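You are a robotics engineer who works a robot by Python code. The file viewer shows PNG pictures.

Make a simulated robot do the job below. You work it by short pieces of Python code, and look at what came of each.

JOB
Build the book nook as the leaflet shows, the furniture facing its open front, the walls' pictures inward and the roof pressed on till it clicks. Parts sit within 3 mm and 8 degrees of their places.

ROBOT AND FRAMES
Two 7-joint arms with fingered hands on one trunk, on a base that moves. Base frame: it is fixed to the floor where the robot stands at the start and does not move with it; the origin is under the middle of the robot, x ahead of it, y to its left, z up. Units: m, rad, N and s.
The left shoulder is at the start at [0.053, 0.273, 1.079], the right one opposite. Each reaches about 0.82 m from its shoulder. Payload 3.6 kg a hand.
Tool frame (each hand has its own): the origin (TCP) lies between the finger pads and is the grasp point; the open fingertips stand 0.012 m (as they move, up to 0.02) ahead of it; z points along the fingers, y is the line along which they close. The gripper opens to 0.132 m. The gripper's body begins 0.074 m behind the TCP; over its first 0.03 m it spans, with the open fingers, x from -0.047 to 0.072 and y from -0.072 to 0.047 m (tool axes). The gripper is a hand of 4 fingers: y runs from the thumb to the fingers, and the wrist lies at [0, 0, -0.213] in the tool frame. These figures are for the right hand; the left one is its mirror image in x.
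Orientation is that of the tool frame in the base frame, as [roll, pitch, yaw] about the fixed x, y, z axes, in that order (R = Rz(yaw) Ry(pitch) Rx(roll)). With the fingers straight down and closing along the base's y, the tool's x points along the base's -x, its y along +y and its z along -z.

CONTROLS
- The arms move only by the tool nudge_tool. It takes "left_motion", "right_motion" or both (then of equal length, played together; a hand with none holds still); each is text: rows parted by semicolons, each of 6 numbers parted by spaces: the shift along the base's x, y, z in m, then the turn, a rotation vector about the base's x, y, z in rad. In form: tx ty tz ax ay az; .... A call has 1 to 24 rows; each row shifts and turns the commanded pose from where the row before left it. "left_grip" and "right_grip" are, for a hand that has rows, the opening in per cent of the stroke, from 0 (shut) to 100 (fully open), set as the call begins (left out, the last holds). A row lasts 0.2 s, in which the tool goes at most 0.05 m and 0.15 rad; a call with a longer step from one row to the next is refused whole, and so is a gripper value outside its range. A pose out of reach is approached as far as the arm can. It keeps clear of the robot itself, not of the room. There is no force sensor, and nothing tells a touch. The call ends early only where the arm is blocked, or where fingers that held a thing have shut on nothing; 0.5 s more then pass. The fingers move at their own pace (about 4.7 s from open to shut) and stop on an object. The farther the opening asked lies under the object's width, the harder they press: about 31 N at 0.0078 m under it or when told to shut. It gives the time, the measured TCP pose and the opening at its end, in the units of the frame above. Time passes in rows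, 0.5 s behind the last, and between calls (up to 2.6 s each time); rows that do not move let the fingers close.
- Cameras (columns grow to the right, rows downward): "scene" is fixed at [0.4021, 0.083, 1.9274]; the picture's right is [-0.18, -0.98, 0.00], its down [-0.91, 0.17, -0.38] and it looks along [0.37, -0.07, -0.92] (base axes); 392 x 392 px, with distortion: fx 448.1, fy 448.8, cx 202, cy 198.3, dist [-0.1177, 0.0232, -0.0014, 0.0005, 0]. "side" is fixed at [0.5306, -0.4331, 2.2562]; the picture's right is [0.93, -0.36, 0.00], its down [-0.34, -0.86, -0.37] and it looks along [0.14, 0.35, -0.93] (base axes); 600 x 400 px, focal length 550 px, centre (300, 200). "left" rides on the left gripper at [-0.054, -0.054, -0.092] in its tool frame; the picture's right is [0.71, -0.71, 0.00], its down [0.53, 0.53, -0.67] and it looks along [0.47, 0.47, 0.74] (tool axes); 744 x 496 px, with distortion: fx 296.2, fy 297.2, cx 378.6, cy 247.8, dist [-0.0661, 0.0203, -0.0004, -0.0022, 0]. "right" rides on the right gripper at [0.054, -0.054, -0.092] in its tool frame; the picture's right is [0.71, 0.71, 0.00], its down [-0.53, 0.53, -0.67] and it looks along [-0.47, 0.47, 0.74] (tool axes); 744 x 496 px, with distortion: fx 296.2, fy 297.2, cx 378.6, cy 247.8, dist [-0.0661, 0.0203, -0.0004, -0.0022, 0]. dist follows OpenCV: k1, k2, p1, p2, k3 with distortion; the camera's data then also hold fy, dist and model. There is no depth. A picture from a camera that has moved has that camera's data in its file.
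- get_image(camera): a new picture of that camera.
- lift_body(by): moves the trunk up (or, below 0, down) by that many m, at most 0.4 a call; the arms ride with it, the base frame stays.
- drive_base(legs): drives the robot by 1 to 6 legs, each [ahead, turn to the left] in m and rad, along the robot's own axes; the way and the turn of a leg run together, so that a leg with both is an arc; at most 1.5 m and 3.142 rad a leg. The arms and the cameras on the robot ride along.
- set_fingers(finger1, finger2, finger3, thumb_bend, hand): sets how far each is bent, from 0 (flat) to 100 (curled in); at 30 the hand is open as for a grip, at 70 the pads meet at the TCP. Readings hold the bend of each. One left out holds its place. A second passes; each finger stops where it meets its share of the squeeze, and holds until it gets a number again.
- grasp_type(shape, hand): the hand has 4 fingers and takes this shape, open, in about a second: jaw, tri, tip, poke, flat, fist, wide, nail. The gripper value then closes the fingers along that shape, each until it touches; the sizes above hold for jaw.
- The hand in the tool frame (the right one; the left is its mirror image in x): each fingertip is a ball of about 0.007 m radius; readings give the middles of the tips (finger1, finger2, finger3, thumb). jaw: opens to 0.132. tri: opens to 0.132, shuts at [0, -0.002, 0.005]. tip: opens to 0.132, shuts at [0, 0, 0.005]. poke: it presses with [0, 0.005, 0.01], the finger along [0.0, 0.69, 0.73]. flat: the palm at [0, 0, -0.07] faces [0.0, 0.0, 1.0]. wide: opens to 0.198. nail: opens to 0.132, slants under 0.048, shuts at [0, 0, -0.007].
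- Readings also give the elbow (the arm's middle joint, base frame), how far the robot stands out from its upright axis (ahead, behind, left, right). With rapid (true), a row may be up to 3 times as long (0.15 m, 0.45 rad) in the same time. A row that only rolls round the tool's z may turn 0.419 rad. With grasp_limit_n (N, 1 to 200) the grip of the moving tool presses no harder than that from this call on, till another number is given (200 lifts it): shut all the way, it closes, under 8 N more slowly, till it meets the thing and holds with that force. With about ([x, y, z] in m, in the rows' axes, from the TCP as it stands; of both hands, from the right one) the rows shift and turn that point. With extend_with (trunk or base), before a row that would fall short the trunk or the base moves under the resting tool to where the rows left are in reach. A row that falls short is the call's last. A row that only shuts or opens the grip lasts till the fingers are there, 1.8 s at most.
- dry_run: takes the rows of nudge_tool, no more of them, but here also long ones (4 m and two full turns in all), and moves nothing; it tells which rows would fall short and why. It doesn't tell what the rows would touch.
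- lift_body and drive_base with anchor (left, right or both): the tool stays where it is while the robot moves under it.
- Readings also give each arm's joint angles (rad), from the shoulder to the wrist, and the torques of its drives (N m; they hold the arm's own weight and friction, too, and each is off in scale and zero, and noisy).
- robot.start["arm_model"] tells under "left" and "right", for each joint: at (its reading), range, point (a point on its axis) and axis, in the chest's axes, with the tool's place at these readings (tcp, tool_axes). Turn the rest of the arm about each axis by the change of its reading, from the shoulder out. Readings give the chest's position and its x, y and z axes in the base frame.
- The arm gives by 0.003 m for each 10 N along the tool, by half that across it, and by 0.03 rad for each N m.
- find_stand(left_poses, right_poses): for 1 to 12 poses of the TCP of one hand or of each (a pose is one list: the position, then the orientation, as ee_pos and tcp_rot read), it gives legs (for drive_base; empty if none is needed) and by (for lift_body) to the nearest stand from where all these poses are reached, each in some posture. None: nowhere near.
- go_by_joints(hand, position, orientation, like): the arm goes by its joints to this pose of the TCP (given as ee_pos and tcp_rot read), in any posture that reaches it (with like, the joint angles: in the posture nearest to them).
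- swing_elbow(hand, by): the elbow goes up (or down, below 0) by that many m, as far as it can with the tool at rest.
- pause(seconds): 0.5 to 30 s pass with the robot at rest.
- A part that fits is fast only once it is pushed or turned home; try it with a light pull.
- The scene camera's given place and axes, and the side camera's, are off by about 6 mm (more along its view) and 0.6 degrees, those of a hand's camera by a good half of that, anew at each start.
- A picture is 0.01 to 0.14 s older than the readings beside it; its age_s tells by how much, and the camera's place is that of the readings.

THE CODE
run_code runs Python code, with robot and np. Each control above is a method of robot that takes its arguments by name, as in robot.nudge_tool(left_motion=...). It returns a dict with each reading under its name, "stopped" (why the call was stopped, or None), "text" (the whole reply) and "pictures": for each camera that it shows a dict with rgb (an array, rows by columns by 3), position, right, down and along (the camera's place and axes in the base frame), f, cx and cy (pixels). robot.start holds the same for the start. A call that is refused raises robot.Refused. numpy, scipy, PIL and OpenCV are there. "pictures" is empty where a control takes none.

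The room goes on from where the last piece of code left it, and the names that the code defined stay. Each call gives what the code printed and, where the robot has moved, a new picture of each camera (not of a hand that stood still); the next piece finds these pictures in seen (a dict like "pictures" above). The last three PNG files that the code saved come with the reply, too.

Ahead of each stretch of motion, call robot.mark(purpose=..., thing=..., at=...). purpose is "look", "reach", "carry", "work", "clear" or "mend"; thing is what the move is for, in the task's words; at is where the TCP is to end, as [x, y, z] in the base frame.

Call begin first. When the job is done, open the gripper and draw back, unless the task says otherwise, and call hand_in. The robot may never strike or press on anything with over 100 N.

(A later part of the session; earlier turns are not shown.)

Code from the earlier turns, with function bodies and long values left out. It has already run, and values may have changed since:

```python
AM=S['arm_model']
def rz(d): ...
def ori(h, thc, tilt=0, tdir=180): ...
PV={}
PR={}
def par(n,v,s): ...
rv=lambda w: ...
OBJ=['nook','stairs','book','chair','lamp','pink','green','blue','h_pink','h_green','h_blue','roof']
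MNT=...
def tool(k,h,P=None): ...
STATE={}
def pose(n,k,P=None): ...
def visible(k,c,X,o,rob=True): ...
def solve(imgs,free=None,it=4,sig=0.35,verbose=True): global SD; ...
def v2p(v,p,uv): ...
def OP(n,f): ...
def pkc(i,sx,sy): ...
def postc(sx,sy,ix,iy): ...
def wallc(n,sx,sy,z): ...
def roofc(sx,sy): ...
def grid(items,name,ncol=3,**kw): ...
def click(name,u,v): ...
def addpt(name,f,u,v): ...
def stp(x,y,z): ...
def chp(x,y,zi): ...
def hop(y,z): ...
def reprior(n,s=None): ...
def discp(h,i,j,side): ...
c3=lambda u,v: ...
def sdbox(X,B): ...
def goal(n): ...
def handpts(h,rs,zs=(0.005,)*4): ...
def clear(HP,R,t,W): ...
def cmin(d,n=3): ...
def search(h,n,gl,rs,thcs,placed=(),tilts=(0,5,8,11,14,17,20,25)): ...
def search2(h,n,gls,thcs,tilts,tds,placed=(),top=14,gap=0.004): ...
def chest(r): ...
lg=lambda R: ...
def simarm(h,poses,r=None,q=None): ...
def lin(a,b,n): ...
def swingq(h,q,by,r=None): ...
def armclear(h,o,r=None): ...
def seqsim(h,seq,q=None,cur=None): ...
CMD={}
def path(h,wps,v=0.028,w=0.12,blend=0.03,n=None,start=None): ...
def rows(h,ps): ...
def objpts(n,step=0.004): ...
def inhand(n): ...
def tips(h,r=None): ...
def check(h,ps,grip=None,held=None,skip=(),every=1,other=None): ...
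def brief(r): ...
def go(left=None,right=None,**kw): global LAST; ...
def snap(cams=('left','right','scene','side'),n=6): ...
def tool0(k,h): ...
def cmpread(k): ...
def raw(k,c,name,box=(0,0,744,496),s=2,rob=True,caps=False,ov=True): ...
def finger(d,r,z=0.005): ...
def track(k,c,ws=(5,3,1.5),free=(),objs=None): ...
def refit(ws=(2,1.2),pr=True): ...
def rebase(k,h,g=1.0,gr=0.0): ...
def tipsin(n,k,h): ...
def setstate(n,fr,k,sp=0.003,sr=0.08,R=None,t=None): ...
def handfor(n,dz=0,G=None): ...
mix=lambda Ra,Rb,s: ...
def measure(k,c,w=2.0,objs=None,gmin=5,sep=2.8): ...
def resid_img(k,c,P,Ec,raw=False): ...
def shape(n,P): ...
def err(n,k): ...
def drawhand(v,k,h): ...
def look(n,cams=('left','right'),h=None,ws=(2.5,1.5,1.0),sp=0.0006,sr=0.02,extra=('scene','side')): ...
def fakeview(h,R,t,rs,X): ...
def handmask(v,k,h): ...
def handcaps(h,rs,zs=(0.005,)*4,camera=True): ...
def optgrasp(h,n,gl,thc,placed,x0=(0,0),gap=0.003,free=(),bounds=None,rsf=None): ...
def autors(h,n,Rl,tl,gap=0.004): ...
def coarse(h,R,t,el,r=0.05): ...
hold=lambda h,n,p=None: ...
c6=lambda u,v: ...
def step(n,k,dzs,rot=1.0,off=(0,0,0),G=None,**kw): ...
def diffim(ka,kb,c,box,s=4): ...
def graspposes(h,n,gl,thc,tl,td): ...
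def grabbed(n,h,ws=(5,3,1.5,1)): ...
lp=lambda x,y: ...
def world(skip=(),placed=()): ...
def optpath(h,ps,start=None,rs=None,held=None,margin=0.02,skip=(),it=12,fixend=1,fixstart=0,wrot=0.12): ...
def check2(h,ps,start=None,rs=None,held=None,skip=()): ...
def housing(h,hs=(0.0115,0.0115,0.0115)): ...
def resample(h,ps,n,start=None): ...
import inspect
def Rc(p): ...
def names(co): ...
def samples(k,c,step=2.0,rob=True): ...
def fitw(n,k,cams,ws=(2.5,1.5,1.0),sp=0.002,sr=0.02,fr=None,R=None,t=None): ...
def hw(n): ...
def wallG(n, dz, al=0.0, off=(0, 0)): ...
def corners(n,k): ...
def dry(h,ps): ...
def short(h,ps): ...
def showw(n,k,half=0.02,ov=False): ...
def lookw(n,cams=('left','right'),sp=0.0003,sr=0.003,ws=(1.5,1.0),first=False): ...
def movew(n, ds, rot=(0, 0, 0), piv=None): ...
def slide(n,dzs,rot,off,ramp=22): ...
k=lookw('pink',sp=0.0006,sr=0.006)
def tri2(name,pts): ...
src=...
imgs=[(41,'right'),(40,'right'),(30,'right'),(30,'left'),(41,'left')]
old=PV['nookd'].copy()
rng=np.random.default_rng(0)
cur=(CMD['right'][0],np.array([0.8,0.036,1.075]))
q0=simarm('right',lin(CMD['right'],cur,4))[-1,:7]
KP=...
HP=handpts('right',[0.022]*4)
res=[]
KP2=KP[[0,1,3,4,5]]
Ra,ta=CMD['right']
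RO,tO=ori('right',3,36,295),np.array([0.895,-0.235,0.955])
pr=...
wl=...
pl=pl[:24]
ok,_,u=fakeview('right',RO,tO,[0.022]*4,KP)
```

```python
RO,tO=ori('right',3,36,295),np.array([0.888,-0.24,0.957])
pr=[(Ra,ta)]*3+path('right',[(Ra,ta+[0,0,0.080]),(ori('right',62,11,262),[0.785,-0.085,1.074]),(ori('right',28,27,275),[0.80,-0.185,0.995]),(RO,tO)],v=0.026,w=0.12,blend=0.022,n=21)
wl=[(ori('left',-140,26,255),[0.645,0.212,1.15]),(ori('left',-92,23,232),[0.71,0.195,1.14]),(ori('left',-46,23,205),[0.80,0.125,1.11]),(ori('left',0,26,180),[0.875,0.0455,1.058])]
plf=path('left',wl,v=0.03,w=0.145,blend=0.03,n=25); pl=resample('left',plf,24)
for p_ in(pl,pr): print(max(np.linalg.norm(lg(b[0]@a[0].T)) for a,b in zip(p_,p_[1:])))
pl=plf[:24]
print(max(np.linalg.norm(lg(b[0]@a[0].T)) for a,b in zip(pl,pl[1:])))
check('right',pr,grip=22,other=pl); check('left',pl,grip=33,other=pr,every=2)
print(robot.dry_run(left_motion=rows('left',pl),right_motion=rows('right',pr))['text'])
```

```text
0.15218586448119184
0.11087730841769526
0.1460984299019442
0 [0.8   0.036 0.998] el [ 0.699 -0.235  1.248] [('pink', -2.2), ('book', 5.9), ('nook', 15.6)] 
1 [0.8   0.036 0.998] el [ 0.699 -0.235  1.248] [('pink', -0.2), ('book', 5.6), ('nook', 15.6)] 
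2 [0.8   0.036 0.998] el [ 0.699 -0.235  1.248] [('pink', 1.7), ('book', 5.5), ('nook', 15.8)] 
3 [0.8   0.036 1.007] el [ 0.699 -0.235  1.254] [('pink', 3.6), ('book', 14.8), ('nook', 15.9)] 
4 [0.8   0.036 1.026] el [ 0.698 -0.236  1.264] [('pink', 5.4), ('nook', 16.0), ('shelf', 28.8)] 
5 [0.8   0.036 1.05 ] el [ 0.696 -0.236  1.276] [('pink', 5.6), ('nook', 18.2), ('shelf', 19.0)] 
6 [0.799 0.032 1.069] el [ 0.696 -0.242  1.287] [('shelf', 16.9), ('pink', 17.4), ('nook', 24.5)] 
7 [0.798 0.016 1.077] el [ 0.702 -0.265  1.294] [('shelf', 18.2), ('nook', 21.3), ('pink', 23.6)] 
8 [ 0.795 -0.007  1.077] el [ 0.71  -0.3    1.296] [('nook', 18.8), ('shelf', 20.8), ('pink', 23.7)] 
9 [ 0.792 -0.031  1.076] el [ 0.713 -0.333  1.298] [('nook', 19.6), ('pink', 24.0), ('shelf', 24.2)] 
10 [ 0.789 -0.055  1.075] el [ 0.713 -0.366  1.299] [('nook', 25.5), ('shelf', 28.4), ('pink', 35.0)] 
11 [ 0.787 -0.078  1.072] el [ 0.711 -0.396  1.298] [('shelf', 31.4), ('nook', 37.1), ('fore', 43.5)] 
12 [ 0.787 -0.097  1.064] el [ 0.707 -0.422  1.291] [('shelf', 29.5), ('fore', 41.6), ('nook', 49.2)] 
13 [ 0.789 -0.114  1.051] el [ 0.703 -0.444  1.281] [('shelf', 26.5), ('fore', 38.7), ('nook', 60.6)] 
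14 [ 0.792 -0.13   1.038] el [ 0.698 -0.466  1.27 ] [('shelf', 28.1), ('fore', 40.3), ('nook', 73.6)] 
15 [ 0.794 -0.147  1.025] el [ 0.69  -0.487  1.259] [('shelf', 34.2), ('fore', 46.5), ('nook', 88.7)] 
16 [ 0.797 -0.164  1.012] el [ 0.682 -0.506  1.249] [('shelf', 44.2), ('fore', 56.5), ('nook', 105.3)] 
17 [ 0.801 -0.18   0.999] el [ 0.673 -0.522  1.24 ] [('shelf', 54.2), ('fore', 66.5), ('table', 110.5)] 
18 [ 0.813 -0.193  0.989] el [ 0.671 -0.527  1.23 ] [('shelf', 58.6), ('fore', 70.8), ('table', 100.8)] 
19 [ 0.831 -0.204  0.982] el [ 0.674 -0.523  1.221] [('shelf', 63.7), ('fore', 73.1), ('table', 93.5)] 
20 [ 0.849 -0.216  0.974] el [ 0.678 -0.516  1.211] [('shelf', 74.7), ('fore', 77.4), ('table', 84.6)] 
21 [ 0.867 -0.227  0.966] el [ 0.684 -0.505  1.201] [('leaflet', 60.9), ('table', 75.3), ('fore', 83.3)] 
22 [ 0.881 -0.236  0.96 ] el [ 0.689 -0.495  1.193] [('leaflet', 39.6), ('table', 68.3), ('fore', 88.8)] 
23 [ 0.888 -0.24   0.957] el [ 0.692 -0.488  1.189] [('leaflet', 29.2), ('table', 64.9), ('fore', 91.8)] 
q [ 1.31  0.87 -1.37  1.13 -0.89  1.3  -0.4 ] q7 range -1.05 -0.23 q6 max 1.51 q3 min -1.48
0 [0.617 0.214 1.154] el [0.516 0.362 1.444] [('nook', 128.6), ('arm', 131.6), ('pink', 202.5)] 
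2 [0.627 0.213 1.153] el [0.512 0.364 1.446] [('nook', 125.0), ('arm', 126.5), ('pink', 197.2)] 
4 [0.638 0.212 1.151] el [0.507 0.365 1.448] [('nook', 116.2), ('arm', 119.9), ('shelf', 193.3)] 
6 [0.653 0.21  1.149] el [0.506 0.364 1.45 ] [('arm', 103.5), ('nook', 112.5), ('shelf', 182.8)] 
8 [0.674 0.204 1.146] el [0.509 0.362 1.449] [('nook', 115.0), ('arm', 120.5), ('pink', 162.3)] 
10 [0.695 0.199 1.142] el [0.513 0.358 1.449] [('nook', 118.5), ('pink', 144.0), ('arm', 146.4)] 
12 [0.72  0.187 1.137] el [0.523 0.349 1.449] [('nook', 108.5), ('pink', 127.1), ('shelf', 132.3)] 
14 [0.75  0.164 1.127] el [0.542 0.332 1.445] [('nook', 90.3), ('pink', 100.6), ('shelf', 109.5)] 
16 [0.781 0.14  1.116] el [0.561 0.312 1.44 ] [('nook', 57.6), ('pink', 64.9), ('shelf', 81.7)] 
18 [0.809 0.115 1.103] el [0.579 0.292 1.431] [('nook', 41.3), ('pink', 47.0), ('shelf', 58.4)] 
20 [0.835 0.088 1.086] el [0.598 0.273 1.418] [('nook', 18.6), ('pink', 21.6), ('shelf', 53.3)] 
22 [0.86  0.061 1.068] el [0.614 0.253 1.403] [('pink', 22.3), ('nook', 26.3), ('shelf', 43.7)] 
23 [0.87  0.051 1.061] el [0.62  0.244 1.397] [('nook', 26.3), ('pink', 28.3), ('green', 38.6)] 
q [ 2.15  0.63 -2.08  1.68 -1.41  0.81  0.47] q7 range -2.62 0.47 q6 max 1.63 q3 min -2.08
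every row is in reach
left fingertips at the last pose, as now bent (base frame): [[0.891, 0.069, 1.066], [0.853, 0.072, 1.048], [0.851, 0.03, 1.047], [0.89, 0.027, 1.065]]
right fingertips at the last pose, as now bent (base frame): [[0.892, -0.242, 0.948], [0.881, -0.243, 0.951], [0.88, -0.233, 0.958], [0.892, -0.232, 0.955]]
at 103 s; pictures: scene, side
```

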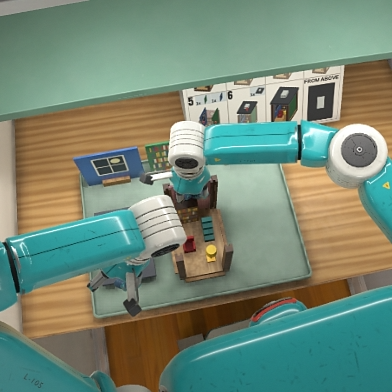

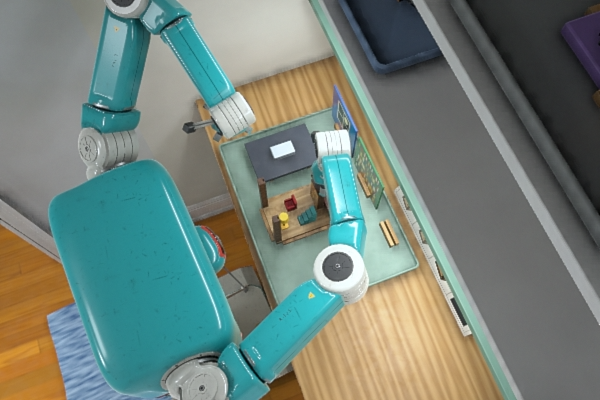

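```python
RO,tO=ori('right',2,36,296),np.array([0.888,-0.228,0.957])
pr=path('right',[(Ra,ta+[0,0,0.080]),(ori('right',64,7,255),[0.787,-0.08,1.074]),(ori('right',34,16,265),[0.805,-0.145,0.99]),(RO,tO)],v=0.026,w=0.12,blend=0.022,n=21); pr+= [pr[-1]]*3
check('right',pr,grip=22,other=pl,every=2); print(simarm('right',pr)[:,8].min())
ok,_,u=fakeview('right',RO,tO,[0.0215]*4,KP); print(ok,u.round(0).tolist())
ok,_,u=fakeview('right',ori('right',-3,38,296),tO,[0.0215]*4,KP); print(ok,u.round(0).tolist())
ok,_,u=fakeview('right',ori('right',8,36,296),tO,[0.0215]*4,KP); print(ok,u.round(0).tolist())
ok,_,u=fakeview('right',ori('right',8,36,288),tO,[0.0215]*4,KP); print(ok,u.round(0).tolist())
```

```text
0 [0.8   0.036 1.008] el [ 0.699 -0.235  1.254] [('pink', -2.1), ('book', 15.2), ('nook', 15.6)] 
2 [0.8   0.036 1.051] el [ 0.696 -0.236  1.277] [('pink', 2.4), ('shelf', 18.8), ('nook', 19.8)] 
4 [0.798 0.015 1.077] el [ 0.702 -0.266  1.295] [('shelf', 19.0), ('nook', 21.1), ('pink', 23.9)] 
6 [ 0.792 -0.034  1.076] el [ 0.712 -0.329  1.301] [('nook', 19.2), ('pink', 24.9), ('shelf', 25.7)] 
8 [ 0.789 -0.079  1.069] el [ 0.711 -0.385  1.301] [('shelf', 31.0), ('nook', 35.2), ('fore', 43.1)] 
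10 [ 0.795 -0.108  1.037] el [ 0.709 -0.423  1.283] [('shelf', 30.6), ('fore', 42.8), ('nook', 48.0)] 
12 [ 0.802 -0.135  1.003] el [ 0.703 -0.457  1.262] [('shelf', 47.2), ('fore', 59.5), ('nook', 68.4)] 
14 [ 0.821 -0.161  0.983] el [ 0.696 -0.478  1.242] [('shelf', 51.0), ('fore', 63.1), ('table', 97.0)] 
16 [ 0.847 -0.187  0.973] el [ 0.694 -0.487  1.221] [('shelf', 64.1), ('fore', 67.7), ('table', 85.6)] 
18 [ 0.873 -0.213  0.963] el [ 0.694 -0.486  1.2  ] [('leaflet', 52.5), ('table', 72.2), ('fore', 81.5)] 
20 [ 0.888 -0.228  0.957] el [ 0.696 -0.479  1.187] [('leaflet', 27.5), ('table', 64.7), ('h_pink', 91.3)] 
22 [ 0.888 -0.228  0.957] el [ 0.696 -0.479  1.187] [('leaflet', 27.5), ('table', 64.7), ('h_pink', 91.3)] 
23 [ 0.888 -0.228  0.957] el [ 0.696 -0.479  1.187] [('leaflet', 27.5), ('table', 64.7), ('h_pink', 91.3)] 
q [ 1.32  0.84 -1.37  1.12 -0.9   1.31 -0.36] q7 range -1.05 -0.12 q6 max 1.51 q3 min -1.48
-0.48757538969296377
[False  True  True  True False  True] [[205.0, 334.0], [100.0, 272.0], [157.0, 292.0], [106.0, 304.0], [191.0, 352.0], [55.0, 292.0]]
[False  True  True  True False  True] [[232.0, 334.0], [131.0, 279.0], [187.0, 295.0], [141.0, 308.0], [220.0, 352.0], [94.0, 299.0]]
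[ True  True  True  True  True  True] [[178.0, 322.0], [69.0, 250.0], [128.0, 275.0], [71.0, 284.0], [161.0, 341.0], [16.0, 267.0]]
[ True  True  True  True  True  True] [[170.0, 332.0], [67.0, 249.0], [123.0, 283.0], [65.0, 287.0], [151.0, 350.0], [11.0, 263.0]]
at 103 s; pictures: none, as the robot has not moved
```

```python
RO=ori('right',7,37,295)
pr=path('right',[(Ra,ta+[0,0,0.080]),(ori('right',64,7,255),[0.787,-0.08,1.074]),(ori('right',36,16,265),[0.805,-0.145,0.99]),(RO,tO)],v=0.026,w=0.12,blend=0.022,n=21); pr+= [pr[-1]]*3
robot.mark(purpose='clear',thing='back wall',at=[float(x) for x in tO])
LAST=robot.set_fingers(hand='right',finger1=61,finger2=61,finger3=61,thumb_bend=61); brief(LAST)
assert tips('right')[0].min()>0.018
h='left'; DEP=0.058
def wallgrasp(n,thc):
    Ro,to=pose(n,None); Ro=rv([0,0.008,0])@Ro; Rg=Ro@ori('left',thc); return Rg,to+Ro@[0,0,PV['walld'][3]-DEP]-0.005*Rg[:,2]
Rg,tg=wallgrasp('green',0)
robot.mark(purpose='reach',thing='green side wall',at=[float(x) for x in tg.round(4)])
r=go(left=pl,right=pr,left_grip=33)
k=snap()
for c in('left','right'): track(k,c,(4,2,1.2))
raw(k,'right','a'); raw(k,'left','b')
```

```text
t 104.4 stopped: None chest z 1.1988
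left pos [0.615, 0.2126, 1.1544] err mm [ 0.5 -1.4 -0.2] rot [-0.     0.001  0.002] w 0.0271 bend [56.0, 56.0, 56.0, 56.0] tips r [0.0287 0.0299 0.03   0.0295] z [0.0052 0.006  0.0048 0.0047] el [0.5183, 0.3626, 1.4446]
right pos [0.7997, 0.0355, 0.9975] err mm [-0.3 -0.8 -0.6] rot [ 0.003 -0.001  0.004] w 0.0156 bend [61.0, 61.0, 61.0, 61.0] tips r [0.0224 0.0218 0.0217 0.021 ] z [0.0067 0.0059 0.005  0.005 ] el [0.6988, -0.2351, 1.2525]
t 109.8 stopped: None chest z 1.1984
left pos [0.8697, 0.0498, 1.0614] err mm [-0.4 -0.9  0. ] rot [0.    0.    0.003] w 0.0427 bend [57.0, 57.0, 57.0, 57.0] tips r [0.0284 0.0282 0.0278 0.0289] z [0.0057 0.0046 0.0048 0.0051] el [0.6194, 0.242, 1.402]
right pos [0.8875, -0.228, 0.9563] err mm [-0.5  0.  -0.7] rot [-0.001 -0.     0.006] w 0.0153 bend [61.0, 61.0, 61.0, 61.0] tips r [0.0224 0.0218 0.0217 0.021 ] z [0.0067 0.0059 0.005  0.005 ] el [0.6898, -0.4835, 1.187]
{"left joints allow a turn about the tool's z of": [3.491, -2.967], "right joints allow a turn about the tool's z of": [4.014, -2.618]}
shot 42
at 110 s; pictures: scene, right, left, side, a.png, b.png
```

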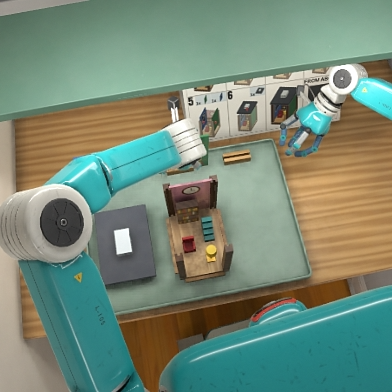

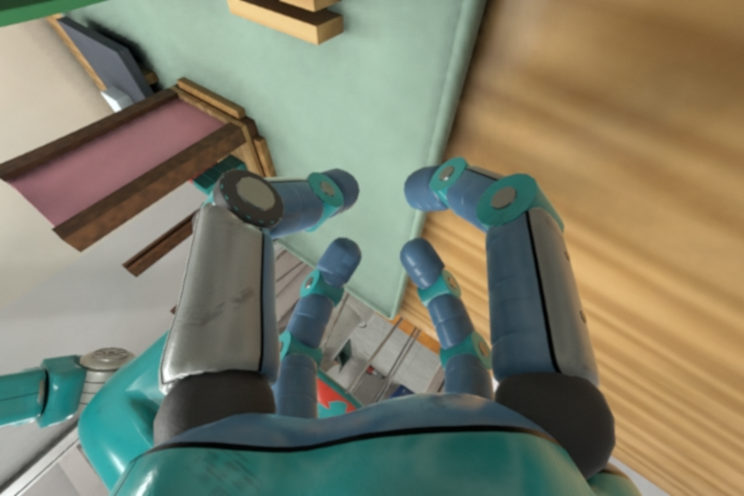

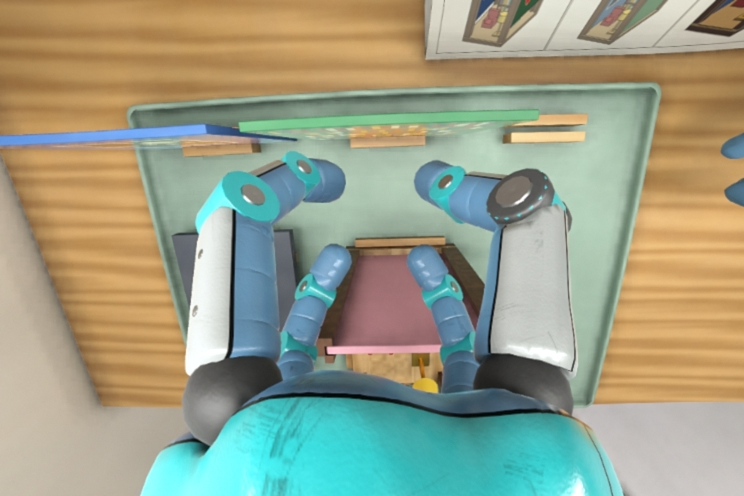

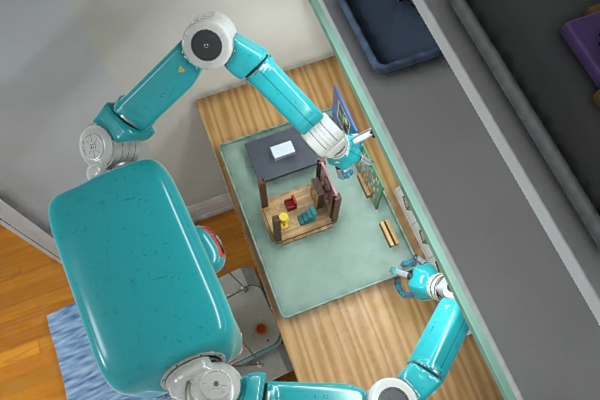

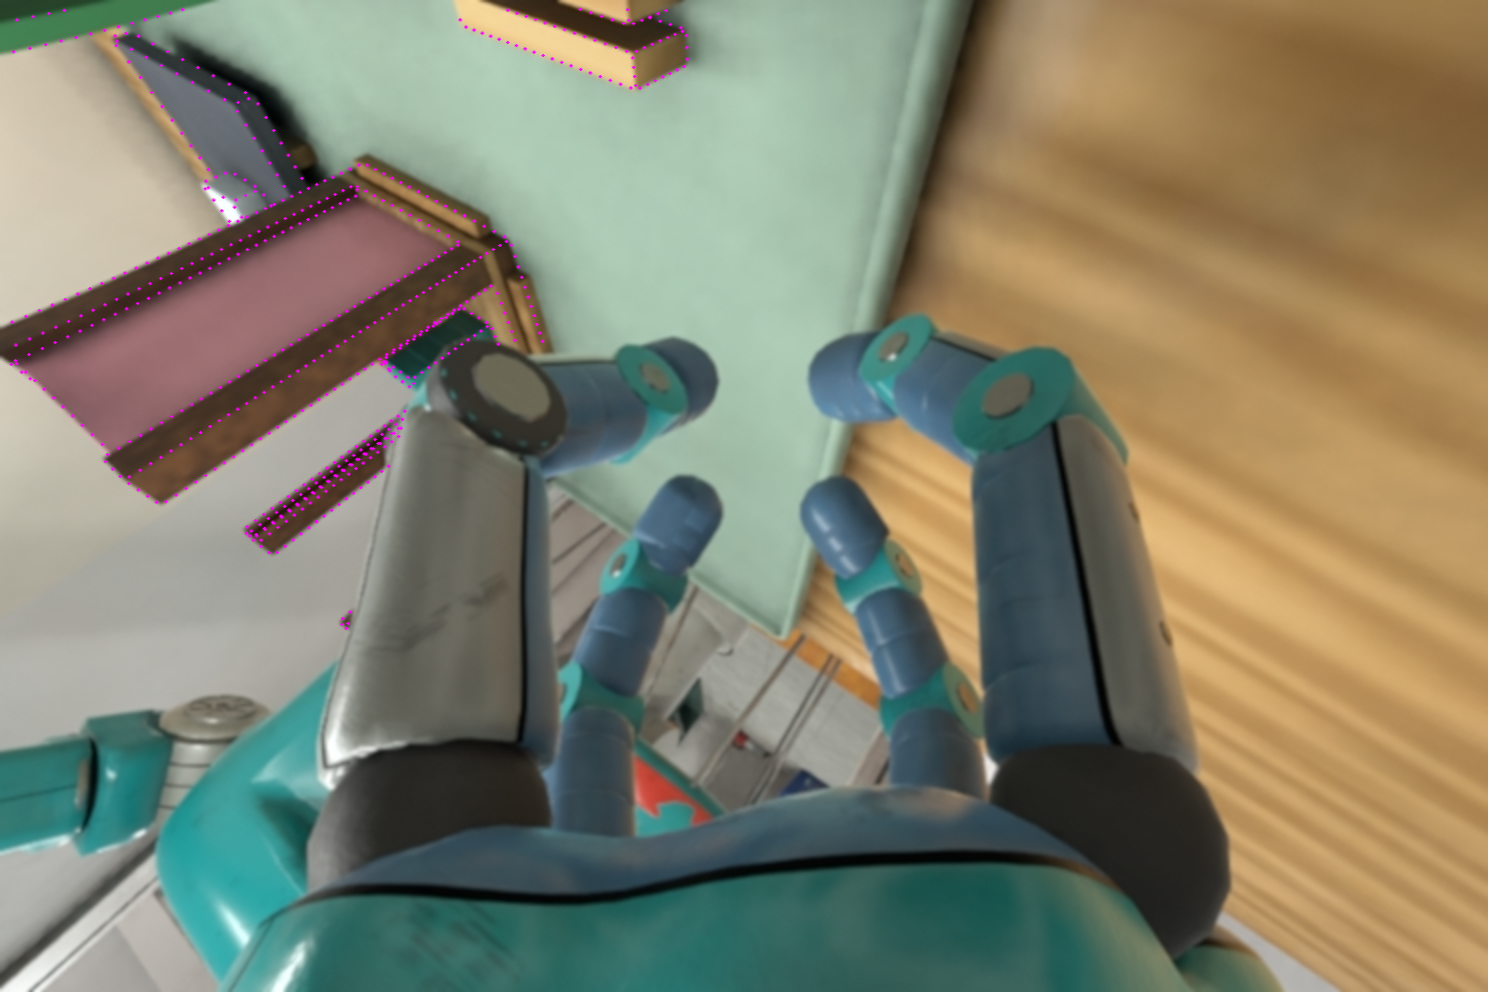

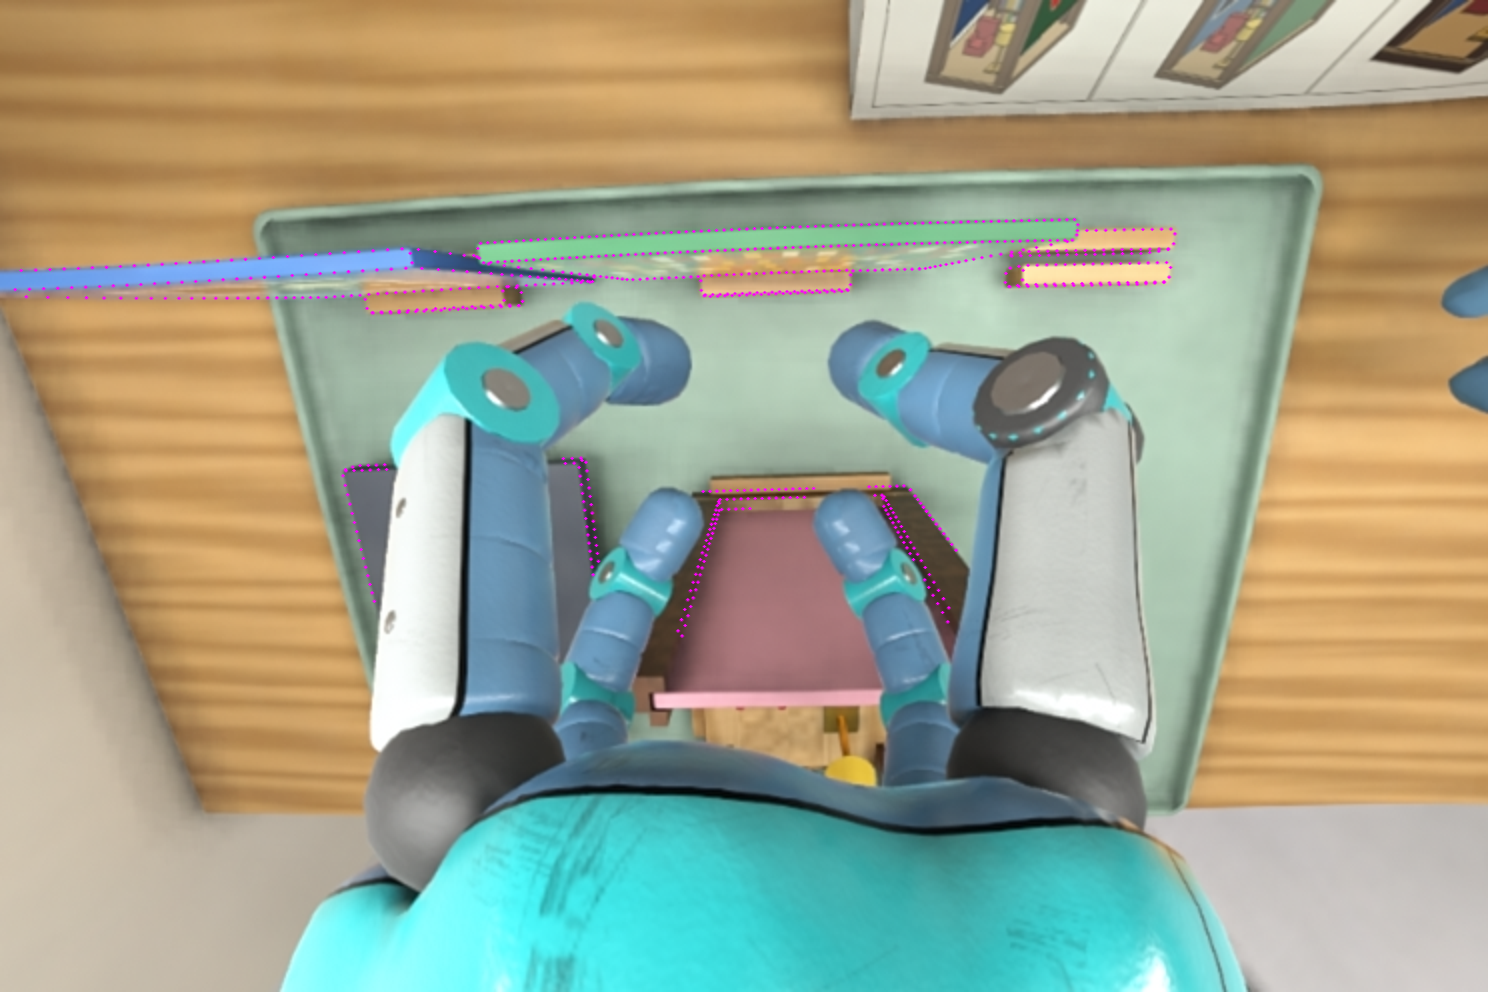

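```python
def scoop(n,Rg,tg):
    y=tg[1]
    return [(ori(h,0,27,180),[0.895,y,1.047]),(ori(h,0,24,180),[0.9155,y,1.033]),(mix(ori(h,0,24,180),Rg,0.45),[0.9182,y,0.998]),(Rg,tg)]
ps2=path(h,scoop('green',Rg,tg),v=0.014,w=0.07,blend=0.01)
check(h,ps2)
def carry_green(Ra,ta,Rb,tb):
    Rw=pose('green',None)[0]
    pa=path(h,[(Ra,ta+np.array([-0.02,0,1])*0.0285),(rz(-3)@Ra,ta+[-0.012,-0.028,0.0285])],v=0.011,blend=0.005,start=(Ra,ta))[:-3]
    z=ta[2]+0.028
    pb=path(h,[(ori(h,-38),[0.878,-0.04,z]),(ori(h,-72),[0.815,-0.072,z]),(ori(h,-85),[0.765,-0.062,1.05]),(mix(ori(h,-90),Rb,0.7),[0.728,-0.045,tb[2]+0.012]),(Rb,tb+[0,0,0.018]),(Rb,tb)],v=0.028,w=0.12,blend=0.022,start=pa[-1])
    return pa+pb
sav=dict(STATE); Ro,to=pose('green',None)
par('tmp_',np.r_[Rg.T@(to-tg),0,0,0],np.ones(6)); STATE['green']=('left','tmp_',Rg.T@Ro)
Rb,tb=handfor('green',G=wallG('green',0.009,0.016))
ps3=carry_green(Rg,tg,Rb,tb); W=world(('green',)); Rl,tl=inhand('green'); X=objpts('green')@Rl.T+tl; o=simarm(h,ps2+ps3)[len(ps2):]; HP=handpts(h,[0.01]*4)
for (R,t),o_ in zip(ps3,o): print(t.round(3),o_[7:].round(3),'fore %.1f'%(1000*armclear(h,o_)),cmin(clear(HP,R,t,W),2),cmin(clear((X,X[:,0]*0),R,t,W),2))
STATE.clear(); STATE.update(sav)
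```

```text
0 [0.874 0.05  1.059] el [0.621 0.241 1.396] [('nook', 27.4), ('pink', 30.6), ('green', 33.9)] 
1 [0.883 0.048 1.054] el [0.625 0.237 1.39 ] [('green', 25.9), ('nook', 29.8), ('shelf', 33.5)] 
2 [0.894 0.046 1.047] el [0.631 0.233 1.381] [('green', 17.0), ('shelf', 28.2), ('nook', 34.4)] 
3 [0.905 0.046 1.04 ] el [0.638 0.231 1.37 ] [('green', 10.1), ('shelf', 20.6), ('fore', 32.6)] 
4 [0.913 0.046 1.032] el [0.645 0.228 1.356] [('green', 8.3), ('shelf', 14.6), ('fore', 26.7)] 
5 [0.916 0.046 1.02 ] el [0.651 0.226 1.341] [('green', 9.4), ('shelf', 14.4), ('fore', 24.9)] 
6 [0.917 0.046 1.008] el [0.658 0.223 1.325] [('green', 9.5), ('shelf', 19.4), ('fore', 25.9)] 
7 [0.918 0.046 0.997] el [0.663 0.218 1.309] [('green', 9.5), ('shelf', 26.2), ('fore', 27.2)] 
8 [0.919 0.046 0.989] el [0.667 0.211 1.294] [('green', 9.5), ('fore', 28.4), ('shelf', 31.2)] 
9 [0.92  0.046 0.982] el [0.671 0.202 1.278] [('green', 9.5), ('fore', 31.2), ('shelf', 36.4)] 
10 [0.92  0.046 0.977] el [0.673 0.192 1.265] [('green', 9.4), ('fore', 35.0), ('shelf', 41.1)] 
11 [0.92  0.046 0.974] el [0.674 0.187 1.258] [('green', 9.4), ('fore', 37.5), ('shelf', 43.6)] 
q [ 1.76  0.31 -1.9   0.8  -1.    1.25 -0.17] q7 range -0.17 0.49 q6 max 1.25 q3 min -2.09
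[0.92  0.046 0.979] [0.673 0.187 1.261] fore 34.0 [('shelf', 39.3), ('blue', 54.2)] [('h_green', 0.3), ('table', 4.2)]
[0.92  0.046 0.987] [0.673 0.188 1.266] fore 26.7 [('shelf', 30.8), ('blue', 58.7)] [('h_green', 0.5), ('table', 12.7)]
[0.92  0.046 0.998] [0.672 0.189 1.272] fore 17.4 [('shelf', 19.8), ('blue', 61.4)] [('h_green', 2.2), ('blue', 17.7)]
[0.917 0.04  1.003] [0.671 0.187 1.276] fore 13.7 [('shelf', 15.1), ('leaflet', 66.7)] [('h_green', 6.8), ('blue', 23.6)]
[0.915 0.034 1.003] [0.671 0.185 1.276] fore 14.0 [('shelf', 15.1), ('leaflet', 68.6)] [('h_green', 6.8), ('table', 28.4)]
[0.909 0.023 1.003] [0.671 0.18  1.277] fore 14.8 [('shelf', 15.2), ('nook', 63.2)] [('h_green', 6.7), ('h_pink', 22.0)]
[0.902 0.008 1.003] [0.67  0.174 1.277] fore 16.1 [('shelf', 15.3), ('nook', 53.2)] [('h_green', 6.7), ('h_pink', 26.4)]
[ 0.895 -0.006  1.003] [0.669 0.167 1.277] fore 17.6 [('shelf', 15.4), ('nook', 44.1)] [('h_green', 6.6), ('table', 28.0)]
[ 0.887 -0.021  1.002] [0.669 0.16  1.277] fore 19.1 [('shelf', 15.4), ('nook', 36.2)] [('h_green', 6.5), ('table', 28.0)]
[ 0.88  -0.035  1.002] [0.668 0.153 1.277] fore 20.9 [('shelf', 15.5), ('nook', 31.0)] [('h_green', 6.4), ('table', 28.0)]
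[ 0.869 -0.044  1.002] [0.667 0.153 1.28 ] fore 23.2 [('shelf', 15.6), ('nook', 25.0)] [('h_green', 6.3), ('table', 28.0)]
[ 0.857 -0.051  1.002] [0.667 0.156 1.285] fore 26.3 [('shelf', 16.0), ('nook', 19.4)] [('h_green', 13.6), ('table', 28.0)]
[ 0.844 -0.057  1.002] [0.666 0.159 1.289] fore 30.4 [('shelf', 18.6), ('nook', 19.1)] [('h_green', 26.9), ('table', 28.0)]
[ 0.831 -0.064  1.002] [0.666 0.161 1.293] fore 35.5 [('nook', 21.2), ('shelf', 23.3)] [('table', 28.0), ('h_pink', 39.2)]
[ 0.818 -0.069  1.004] [0.665 0.163 1.297] fore 40.7 [('nook', 20.0), ('shelf', 28.6)] [('table', 29.9), ('h_pink', 33.9)]
[ 0.801 -0.069  1.016] [0.662 0.172 1.31 ] fore 43.9 [('nook', 10.4), ('pink', 24.1)] [('nook', 39.0), ('table', 41.7)]
[ 0.781 -0.065  1.035] [0.658 0.185 1.327] fore 51.5 [('nook', 12.1), ('pink', 24.2)] [('nook', 33.7), ('pink', 46.7)]
[ 0.765 -0.061  1.056] [0.652 0.195 1.343] fore 61.5 [('nook', 22.0), ('pink', 34.4)] [('nook', 30.7), ('pink', 43.4)]
[ 0.755 -0.058  1.082] [0.646 0.202 1.357] fore 69.9 [('nook', 43.4), ('pink', 52.6)] [('nook', 27.9), ('pink', 40.4)]
[ 0.747 -0.054  1.108] [0.639 0.209 1.371] fore 78.4 [('nook', 66.4), ('shelf', 66.5)] [('nook', 25.0), ('pink', 37.4)]
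[ 0.739 -0.05   1.135] [0.631 0.214 1.384] fore 91.9 [('shelf', 80.0), ('nook', 91.3)] [('nook', 22.3), ('pink', 34.7)]
[ 0.732 -0.045  1.16 ] [0.624 0.22  1.396] fore 108.5 [('shelf', 87.5), ('nook', 116.1)] [('nook', 20.3), ('pink', 32.5)]
[ 0.726 -0.03   1.174] [0.617 0.235 1.403] fore 119.5 [('shelf', 91.8), ('nook', 130.1)] [('nook', 22.7), ('pink', 29.3)]
[ 0.724 -0.017  1.171] [0.615 0.248 1.403] fore 119.2 [('shelf', 93.5), ('nook', 128.2)] [('nook', 19.2), ('pink', 21.5)]
[ 0.724 -0.016  1.161] [0.618 0.249 1.399] fore 114.4 [('shelf', 94.3), ('nook', 119.2)] [('nook', 9.0), ('pink', 11.5)]
at 110 s; pictures: none, as the robot has not moved
```

```python
print(short(h,ps2))
r=go(left=ps2)
k=snap()
for c in('left','right'): track(k,c,(4,2,1.2))
print(tipsin('green',k,h)); R,t=tool(k,h); print(lg(R@Rg.T),t-tg)
raw(k,'left','a')
```

```text
None
t 112.6 stopped: None chest z 1.1986
left pos [0.9194, 0.0442, 0.974] err mm [-1.1 -1.3 -0.3] rot [-0.003  0.002  0.005] w 0.0427 bend [57.0, 57.0, 57.0, 57.0] tips r [0.0284 0.0282 0.0278 0.0289] z [0.0057 0.0046 0.0048 0.0051] el [0.6752, 0.1889, 1.2581]
right pos [0.8877, -0.228, 0.9562] err mm [-0.3  0.  -0.8] rot [-0.001 -0.     0.006] w 0.0153 bend [61.0, 61.0, 61.0, 61.0] tips r [0.0224 0.0218 0.0217 0.021 ] z [0.0067 0.0059 0.005  0.005 ] el [0.6898, -0.4835, 1.187]
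{"left joints allow a turn about the tool's z of": [2.793, -3.316]}
shot 43
[[ 0.0206  0.0195  0.0997]
 [-0.0194  0.0195  0.1013]
 [-0.019  -0.0203  0.1012]
 [ 0.0212 -0.0206  0.1004]]
[-0.0023  0.0049  0.0057] [-0.0003 -0.0004  0.0001]
at 113 s; pictures: scene, left, side, a.png
```

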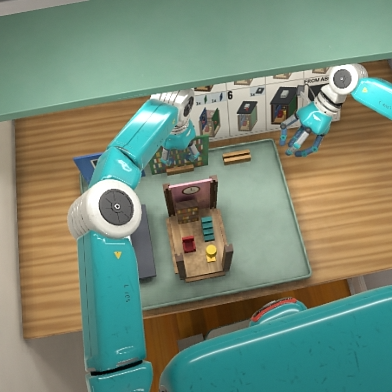

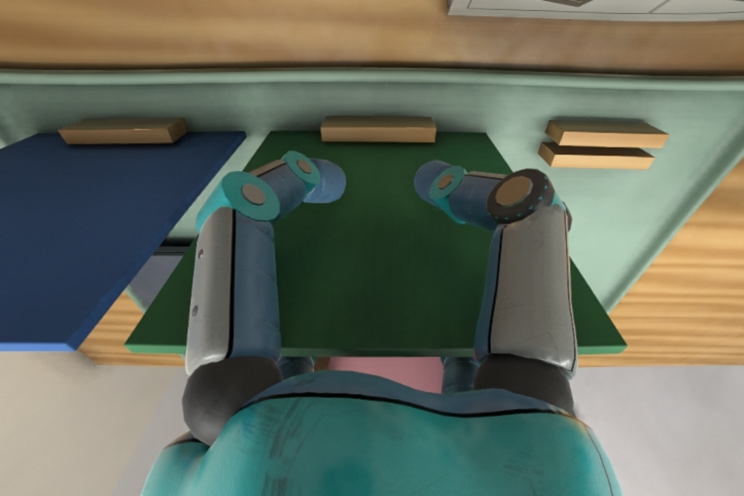

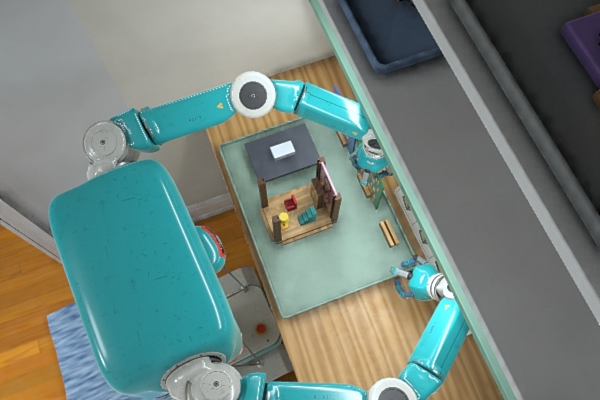

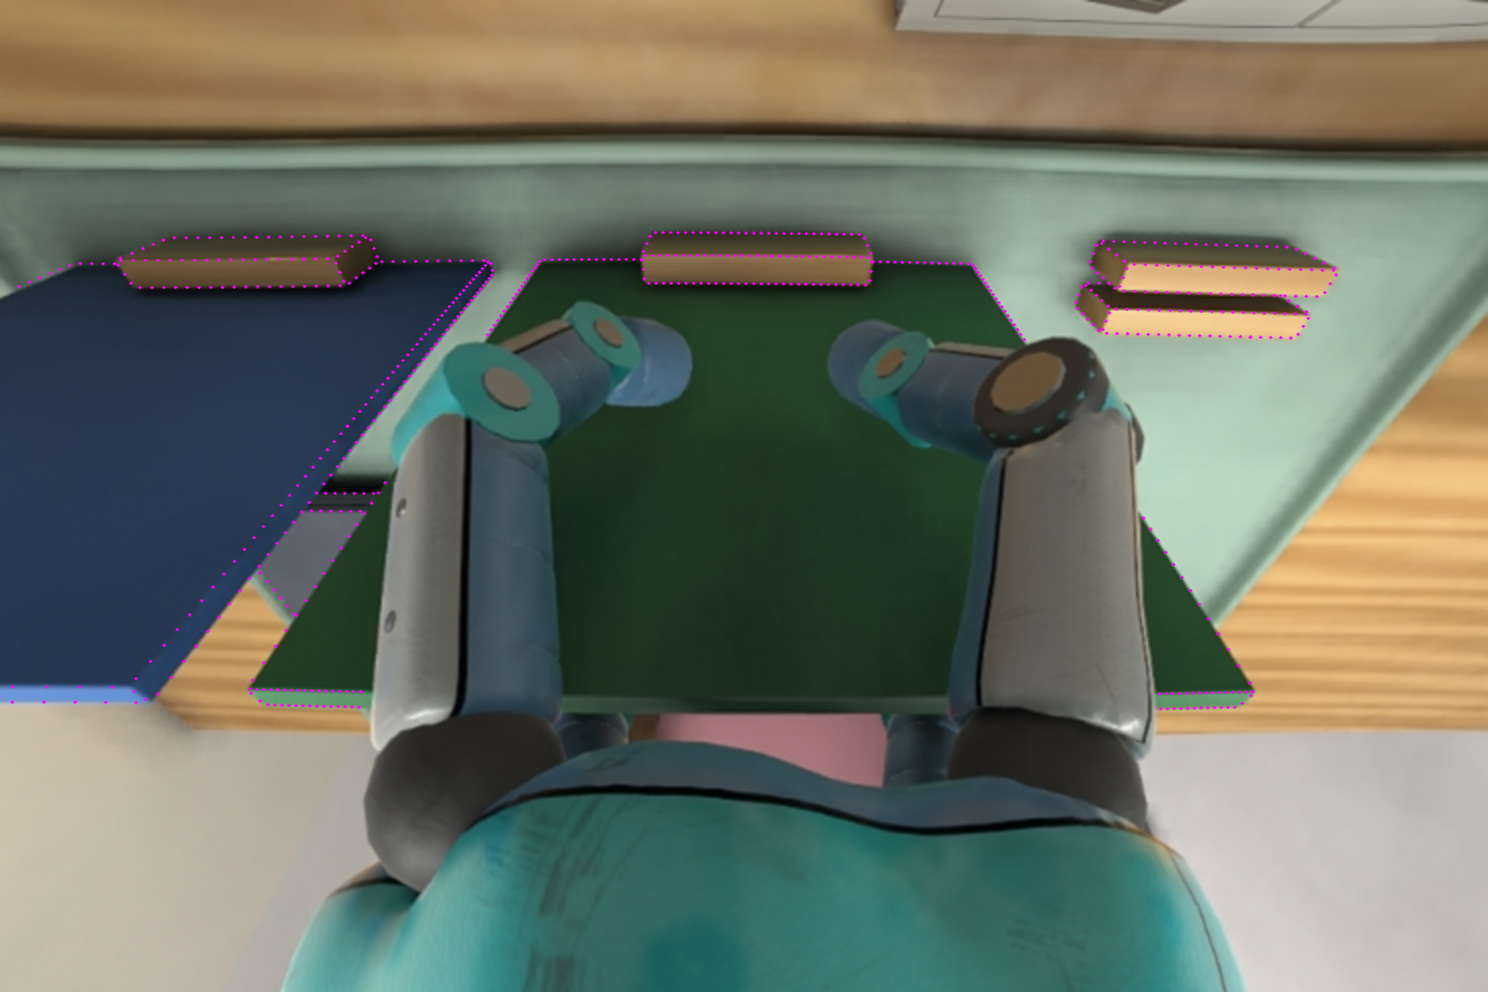

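```python
r=go(left=[CMD[h]]*7,left_grip=0,grasp_limit_n=20)
k=snap(); track(k,h,(4,2,1.2),objs=[o for o in OBJ if o!='green'])
Rw,tw=pose('green',None)
fitw('green',k,(h,),ws=(5,3,1.5,1),fr=h,R=rv([0,0.008,0])@Rw,t=tw,sp=0.001)
print(tipsin('green',k,h)); R,t=pose('green',k); print(t,lg(R))
raw(k,'left','a')
Rb,tb=handfor('green',G=wallG('green',0.009,0.016))
ps3=carry_green(*CMD[h],Rb,tb); print(len(ps3)); 
if len(ps3)>24: ps3=ps3[:5]+resample(h,ps3[5:],19,start=ps3[4])
check2(h,ps3,held='green'); print(short(h,ps3))
```

```text
t 115.6 stopped: None chest z 1.1986
left pos [0.9193, 0.0441, 0.9736] err mm [-1.2 -1.4 -0.7] rot [-0.001  0.001  0.005] w 0.0084 bend [69.0, 69.0, 69.0, 67.0] tips r [0.0083 0.0086 0.0087 0.0078] z [0.0048 0.0045 0.0038 0.0041] el [0.6752, 0.1889, 1.2581]
right pos [0.8878, -0.2281, 0.9561] err mm [-0.2 -0.1 -0.9] rot [-0.001 -0.     0.006] w 0.0153 bend [61.0, 61.0, 61.0, 61.0] tips r [0.0224 0.0218 0.0217 0.021 ] z [0.0067 0.0059 0.005  0.005 ] el [0.6898, -0.4835, 1.187]
{"left joints allow a turn about the tool's z of": [2.793, -3.316]}
shot 44
{(44, 'left'): (922, 0.32)}
moved [ 1.01  0.32 -0.69] [-0.13  0.32 -1.15] sd [0.1  0.14 0.08 1.42 1.16 2.35]
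[[ 0.0055  0.006   0.0998]
 [-0.0059  0.0062  0.1001]
 [-0.0066 -0.006   0.1007]
 [ 0.0053 -0.0058  0.1005]]
[0.9217 0.0451 0.8694] [-0.0026 -0.015   0.0185]
25
0 [0.92  0.046 0.979] step 4 0.00 el [0.188 1.259] [('fore', 34.4), ('shelf', 39.3)] [('h_green', -0.2)]
1 [0.92  0.046 0.987] step 9 0.00 el [0.189 1.264] [('fore', 27.1), ('shelf', 30.8)] [('h_green', -0.1)]
2 [0.92  0.046 0.998] step 11 0.00 el [0.189 1.271] [('fore', 17.8), ('shelf', 19.8)] [('h_green', 0.1)]
3 [0.917 0.04  1.003] step 8 0.01 el [0.187 1.274] [('fore', 14.1), ('shelf', 15.1)] [('h_green', 4.7)]
4 [0.915 0.034 1.003] step 6 0.05 el [0.185 1.275] [('fore', 14.3), ('shelf', 15.1)] [('h_green', 7.8)]
5 [0.909 0.022 1.003] step 13 0.10 el [0.181 1.275] [('shelf', 15.2), ('fore', 15.2)] [('h_green', 7.7)]
6 [0.901 0.007 1.003] step 17 0.13 el [0.174 1.276] [('shelf', 15.2), ('fore', 16.5)] [('h_green', 7.7)]
7 [ 0.894 -0.009  1.003] step 17 0.13 el [0.167 1.275] [('shelf', 15.3), ('fore', 18.2)] [('h_green', 7.6)]
8 [ 0.886 -0.024  1.002] step 17 0.13 el [0.159 1.275] [('shelf', 15.4), ('fore', 19.7)] [('h_green', 7.5)]
9 [ 0.877 -0.037  1.002] step 16 0.13 el [0.154 1.276] [('shelf', 15.5), ('fore', 21.6)] [('h_green', 7.3)]
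10 [ 0.865 -0.046  1.002] step 15 0.13 el [0.155 1.28 ] [('shelf', 15.5), ('nook', 23.5)] [('h_green', 7.3)]
11 [ 0.852 -0.053  1.002] step 15 0.13 el [0.158 1.285] [('shelf', 15.6), ('nook', 19.1)] [('h_green', 10.1)]
12 [ 0.839 -0.06   1.002] step 15 0.13 el [0.16  1.289] [('shelf', 17.6), ('nook', 18.9)] [('h_green', 22.5)]
13 [ 0.825 -0.066  1.003] step 15 0.12 el [0.163 1.293] [('nook', 20.9), ('shelf', 21.8)] [('table', 29.2)]
14 [ 0.809 -0.069  1.01 ] step 18 0.11 el [0.169 1.302] [('nook', 14.5), ('shelf', 26.5)] [('table', 32.2)]
15 [ 0.789 -0.067  1.027] step 26 0.10 el [0.18  1.318] [('nook', 9.6), ('pink', 23.0)] [('nook', 36.2)]
16 [ 0.771 -0.063  1.048] step 29 0.08 el [0.192 1.335] [('nook', 12.9), ('pink', 25.0)] [('nook', 31.8)]
17 [ 0.758 -0.059  1.074] step 28 0.05 el [0.201 1.351] [('nook', 22.8), ('pink', 35.2)] [('nook', 28.6)]
18 [ 0.749 -0.055  1.101] step 29 0.03 el [0.209 1.365] [('nook', 45.0), ('pink', 54.3)] [('nook', 25.5)]
19 [ 0.741 -0.051  1.129] step 29 0.02 el [0.215 1.379] [('shelf', 67.7), ('nook', 69.3)] [('nook', 22.7)]
20 [ 0.733 -0.046  1.156] step 28 0.02 el [0.222 1.392] [('shelf', 82.3), ('nook', 95.1)] [('nook', 19.7)]
21 [ 0.727 -0.031  1.172] step 23 0.01 el [0.236 1.4  ] [('shelf', 88.4), ('nook', 117.5)] [('nook', 17.9)]
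22 [ 0.724 -0.016  1.17 ] step 15 0.00 el [0.251 1.399] [('shelf', 92.2), ('fore', 119.1)] [('nook', 19.3)]
23 [ 0.724 -0.015  1.16 ] step 10 0.00 el [0.252 1.396] [('shelf', 93.9), ('fore', 114.4)] [('nook', 9.0)]
q [ 2.1   0.66 -1.54  1.66 -0.99  1.44 -1.1 ] min [ 1.76  0.23 -1.88  0.8  -1.13  1.25 -1.11] max [ 2.12  0.66 -1.53  1.66 -0.97  1.47 -0.16]
None
at 116 s; pictures: scene, left, side, a.png
```

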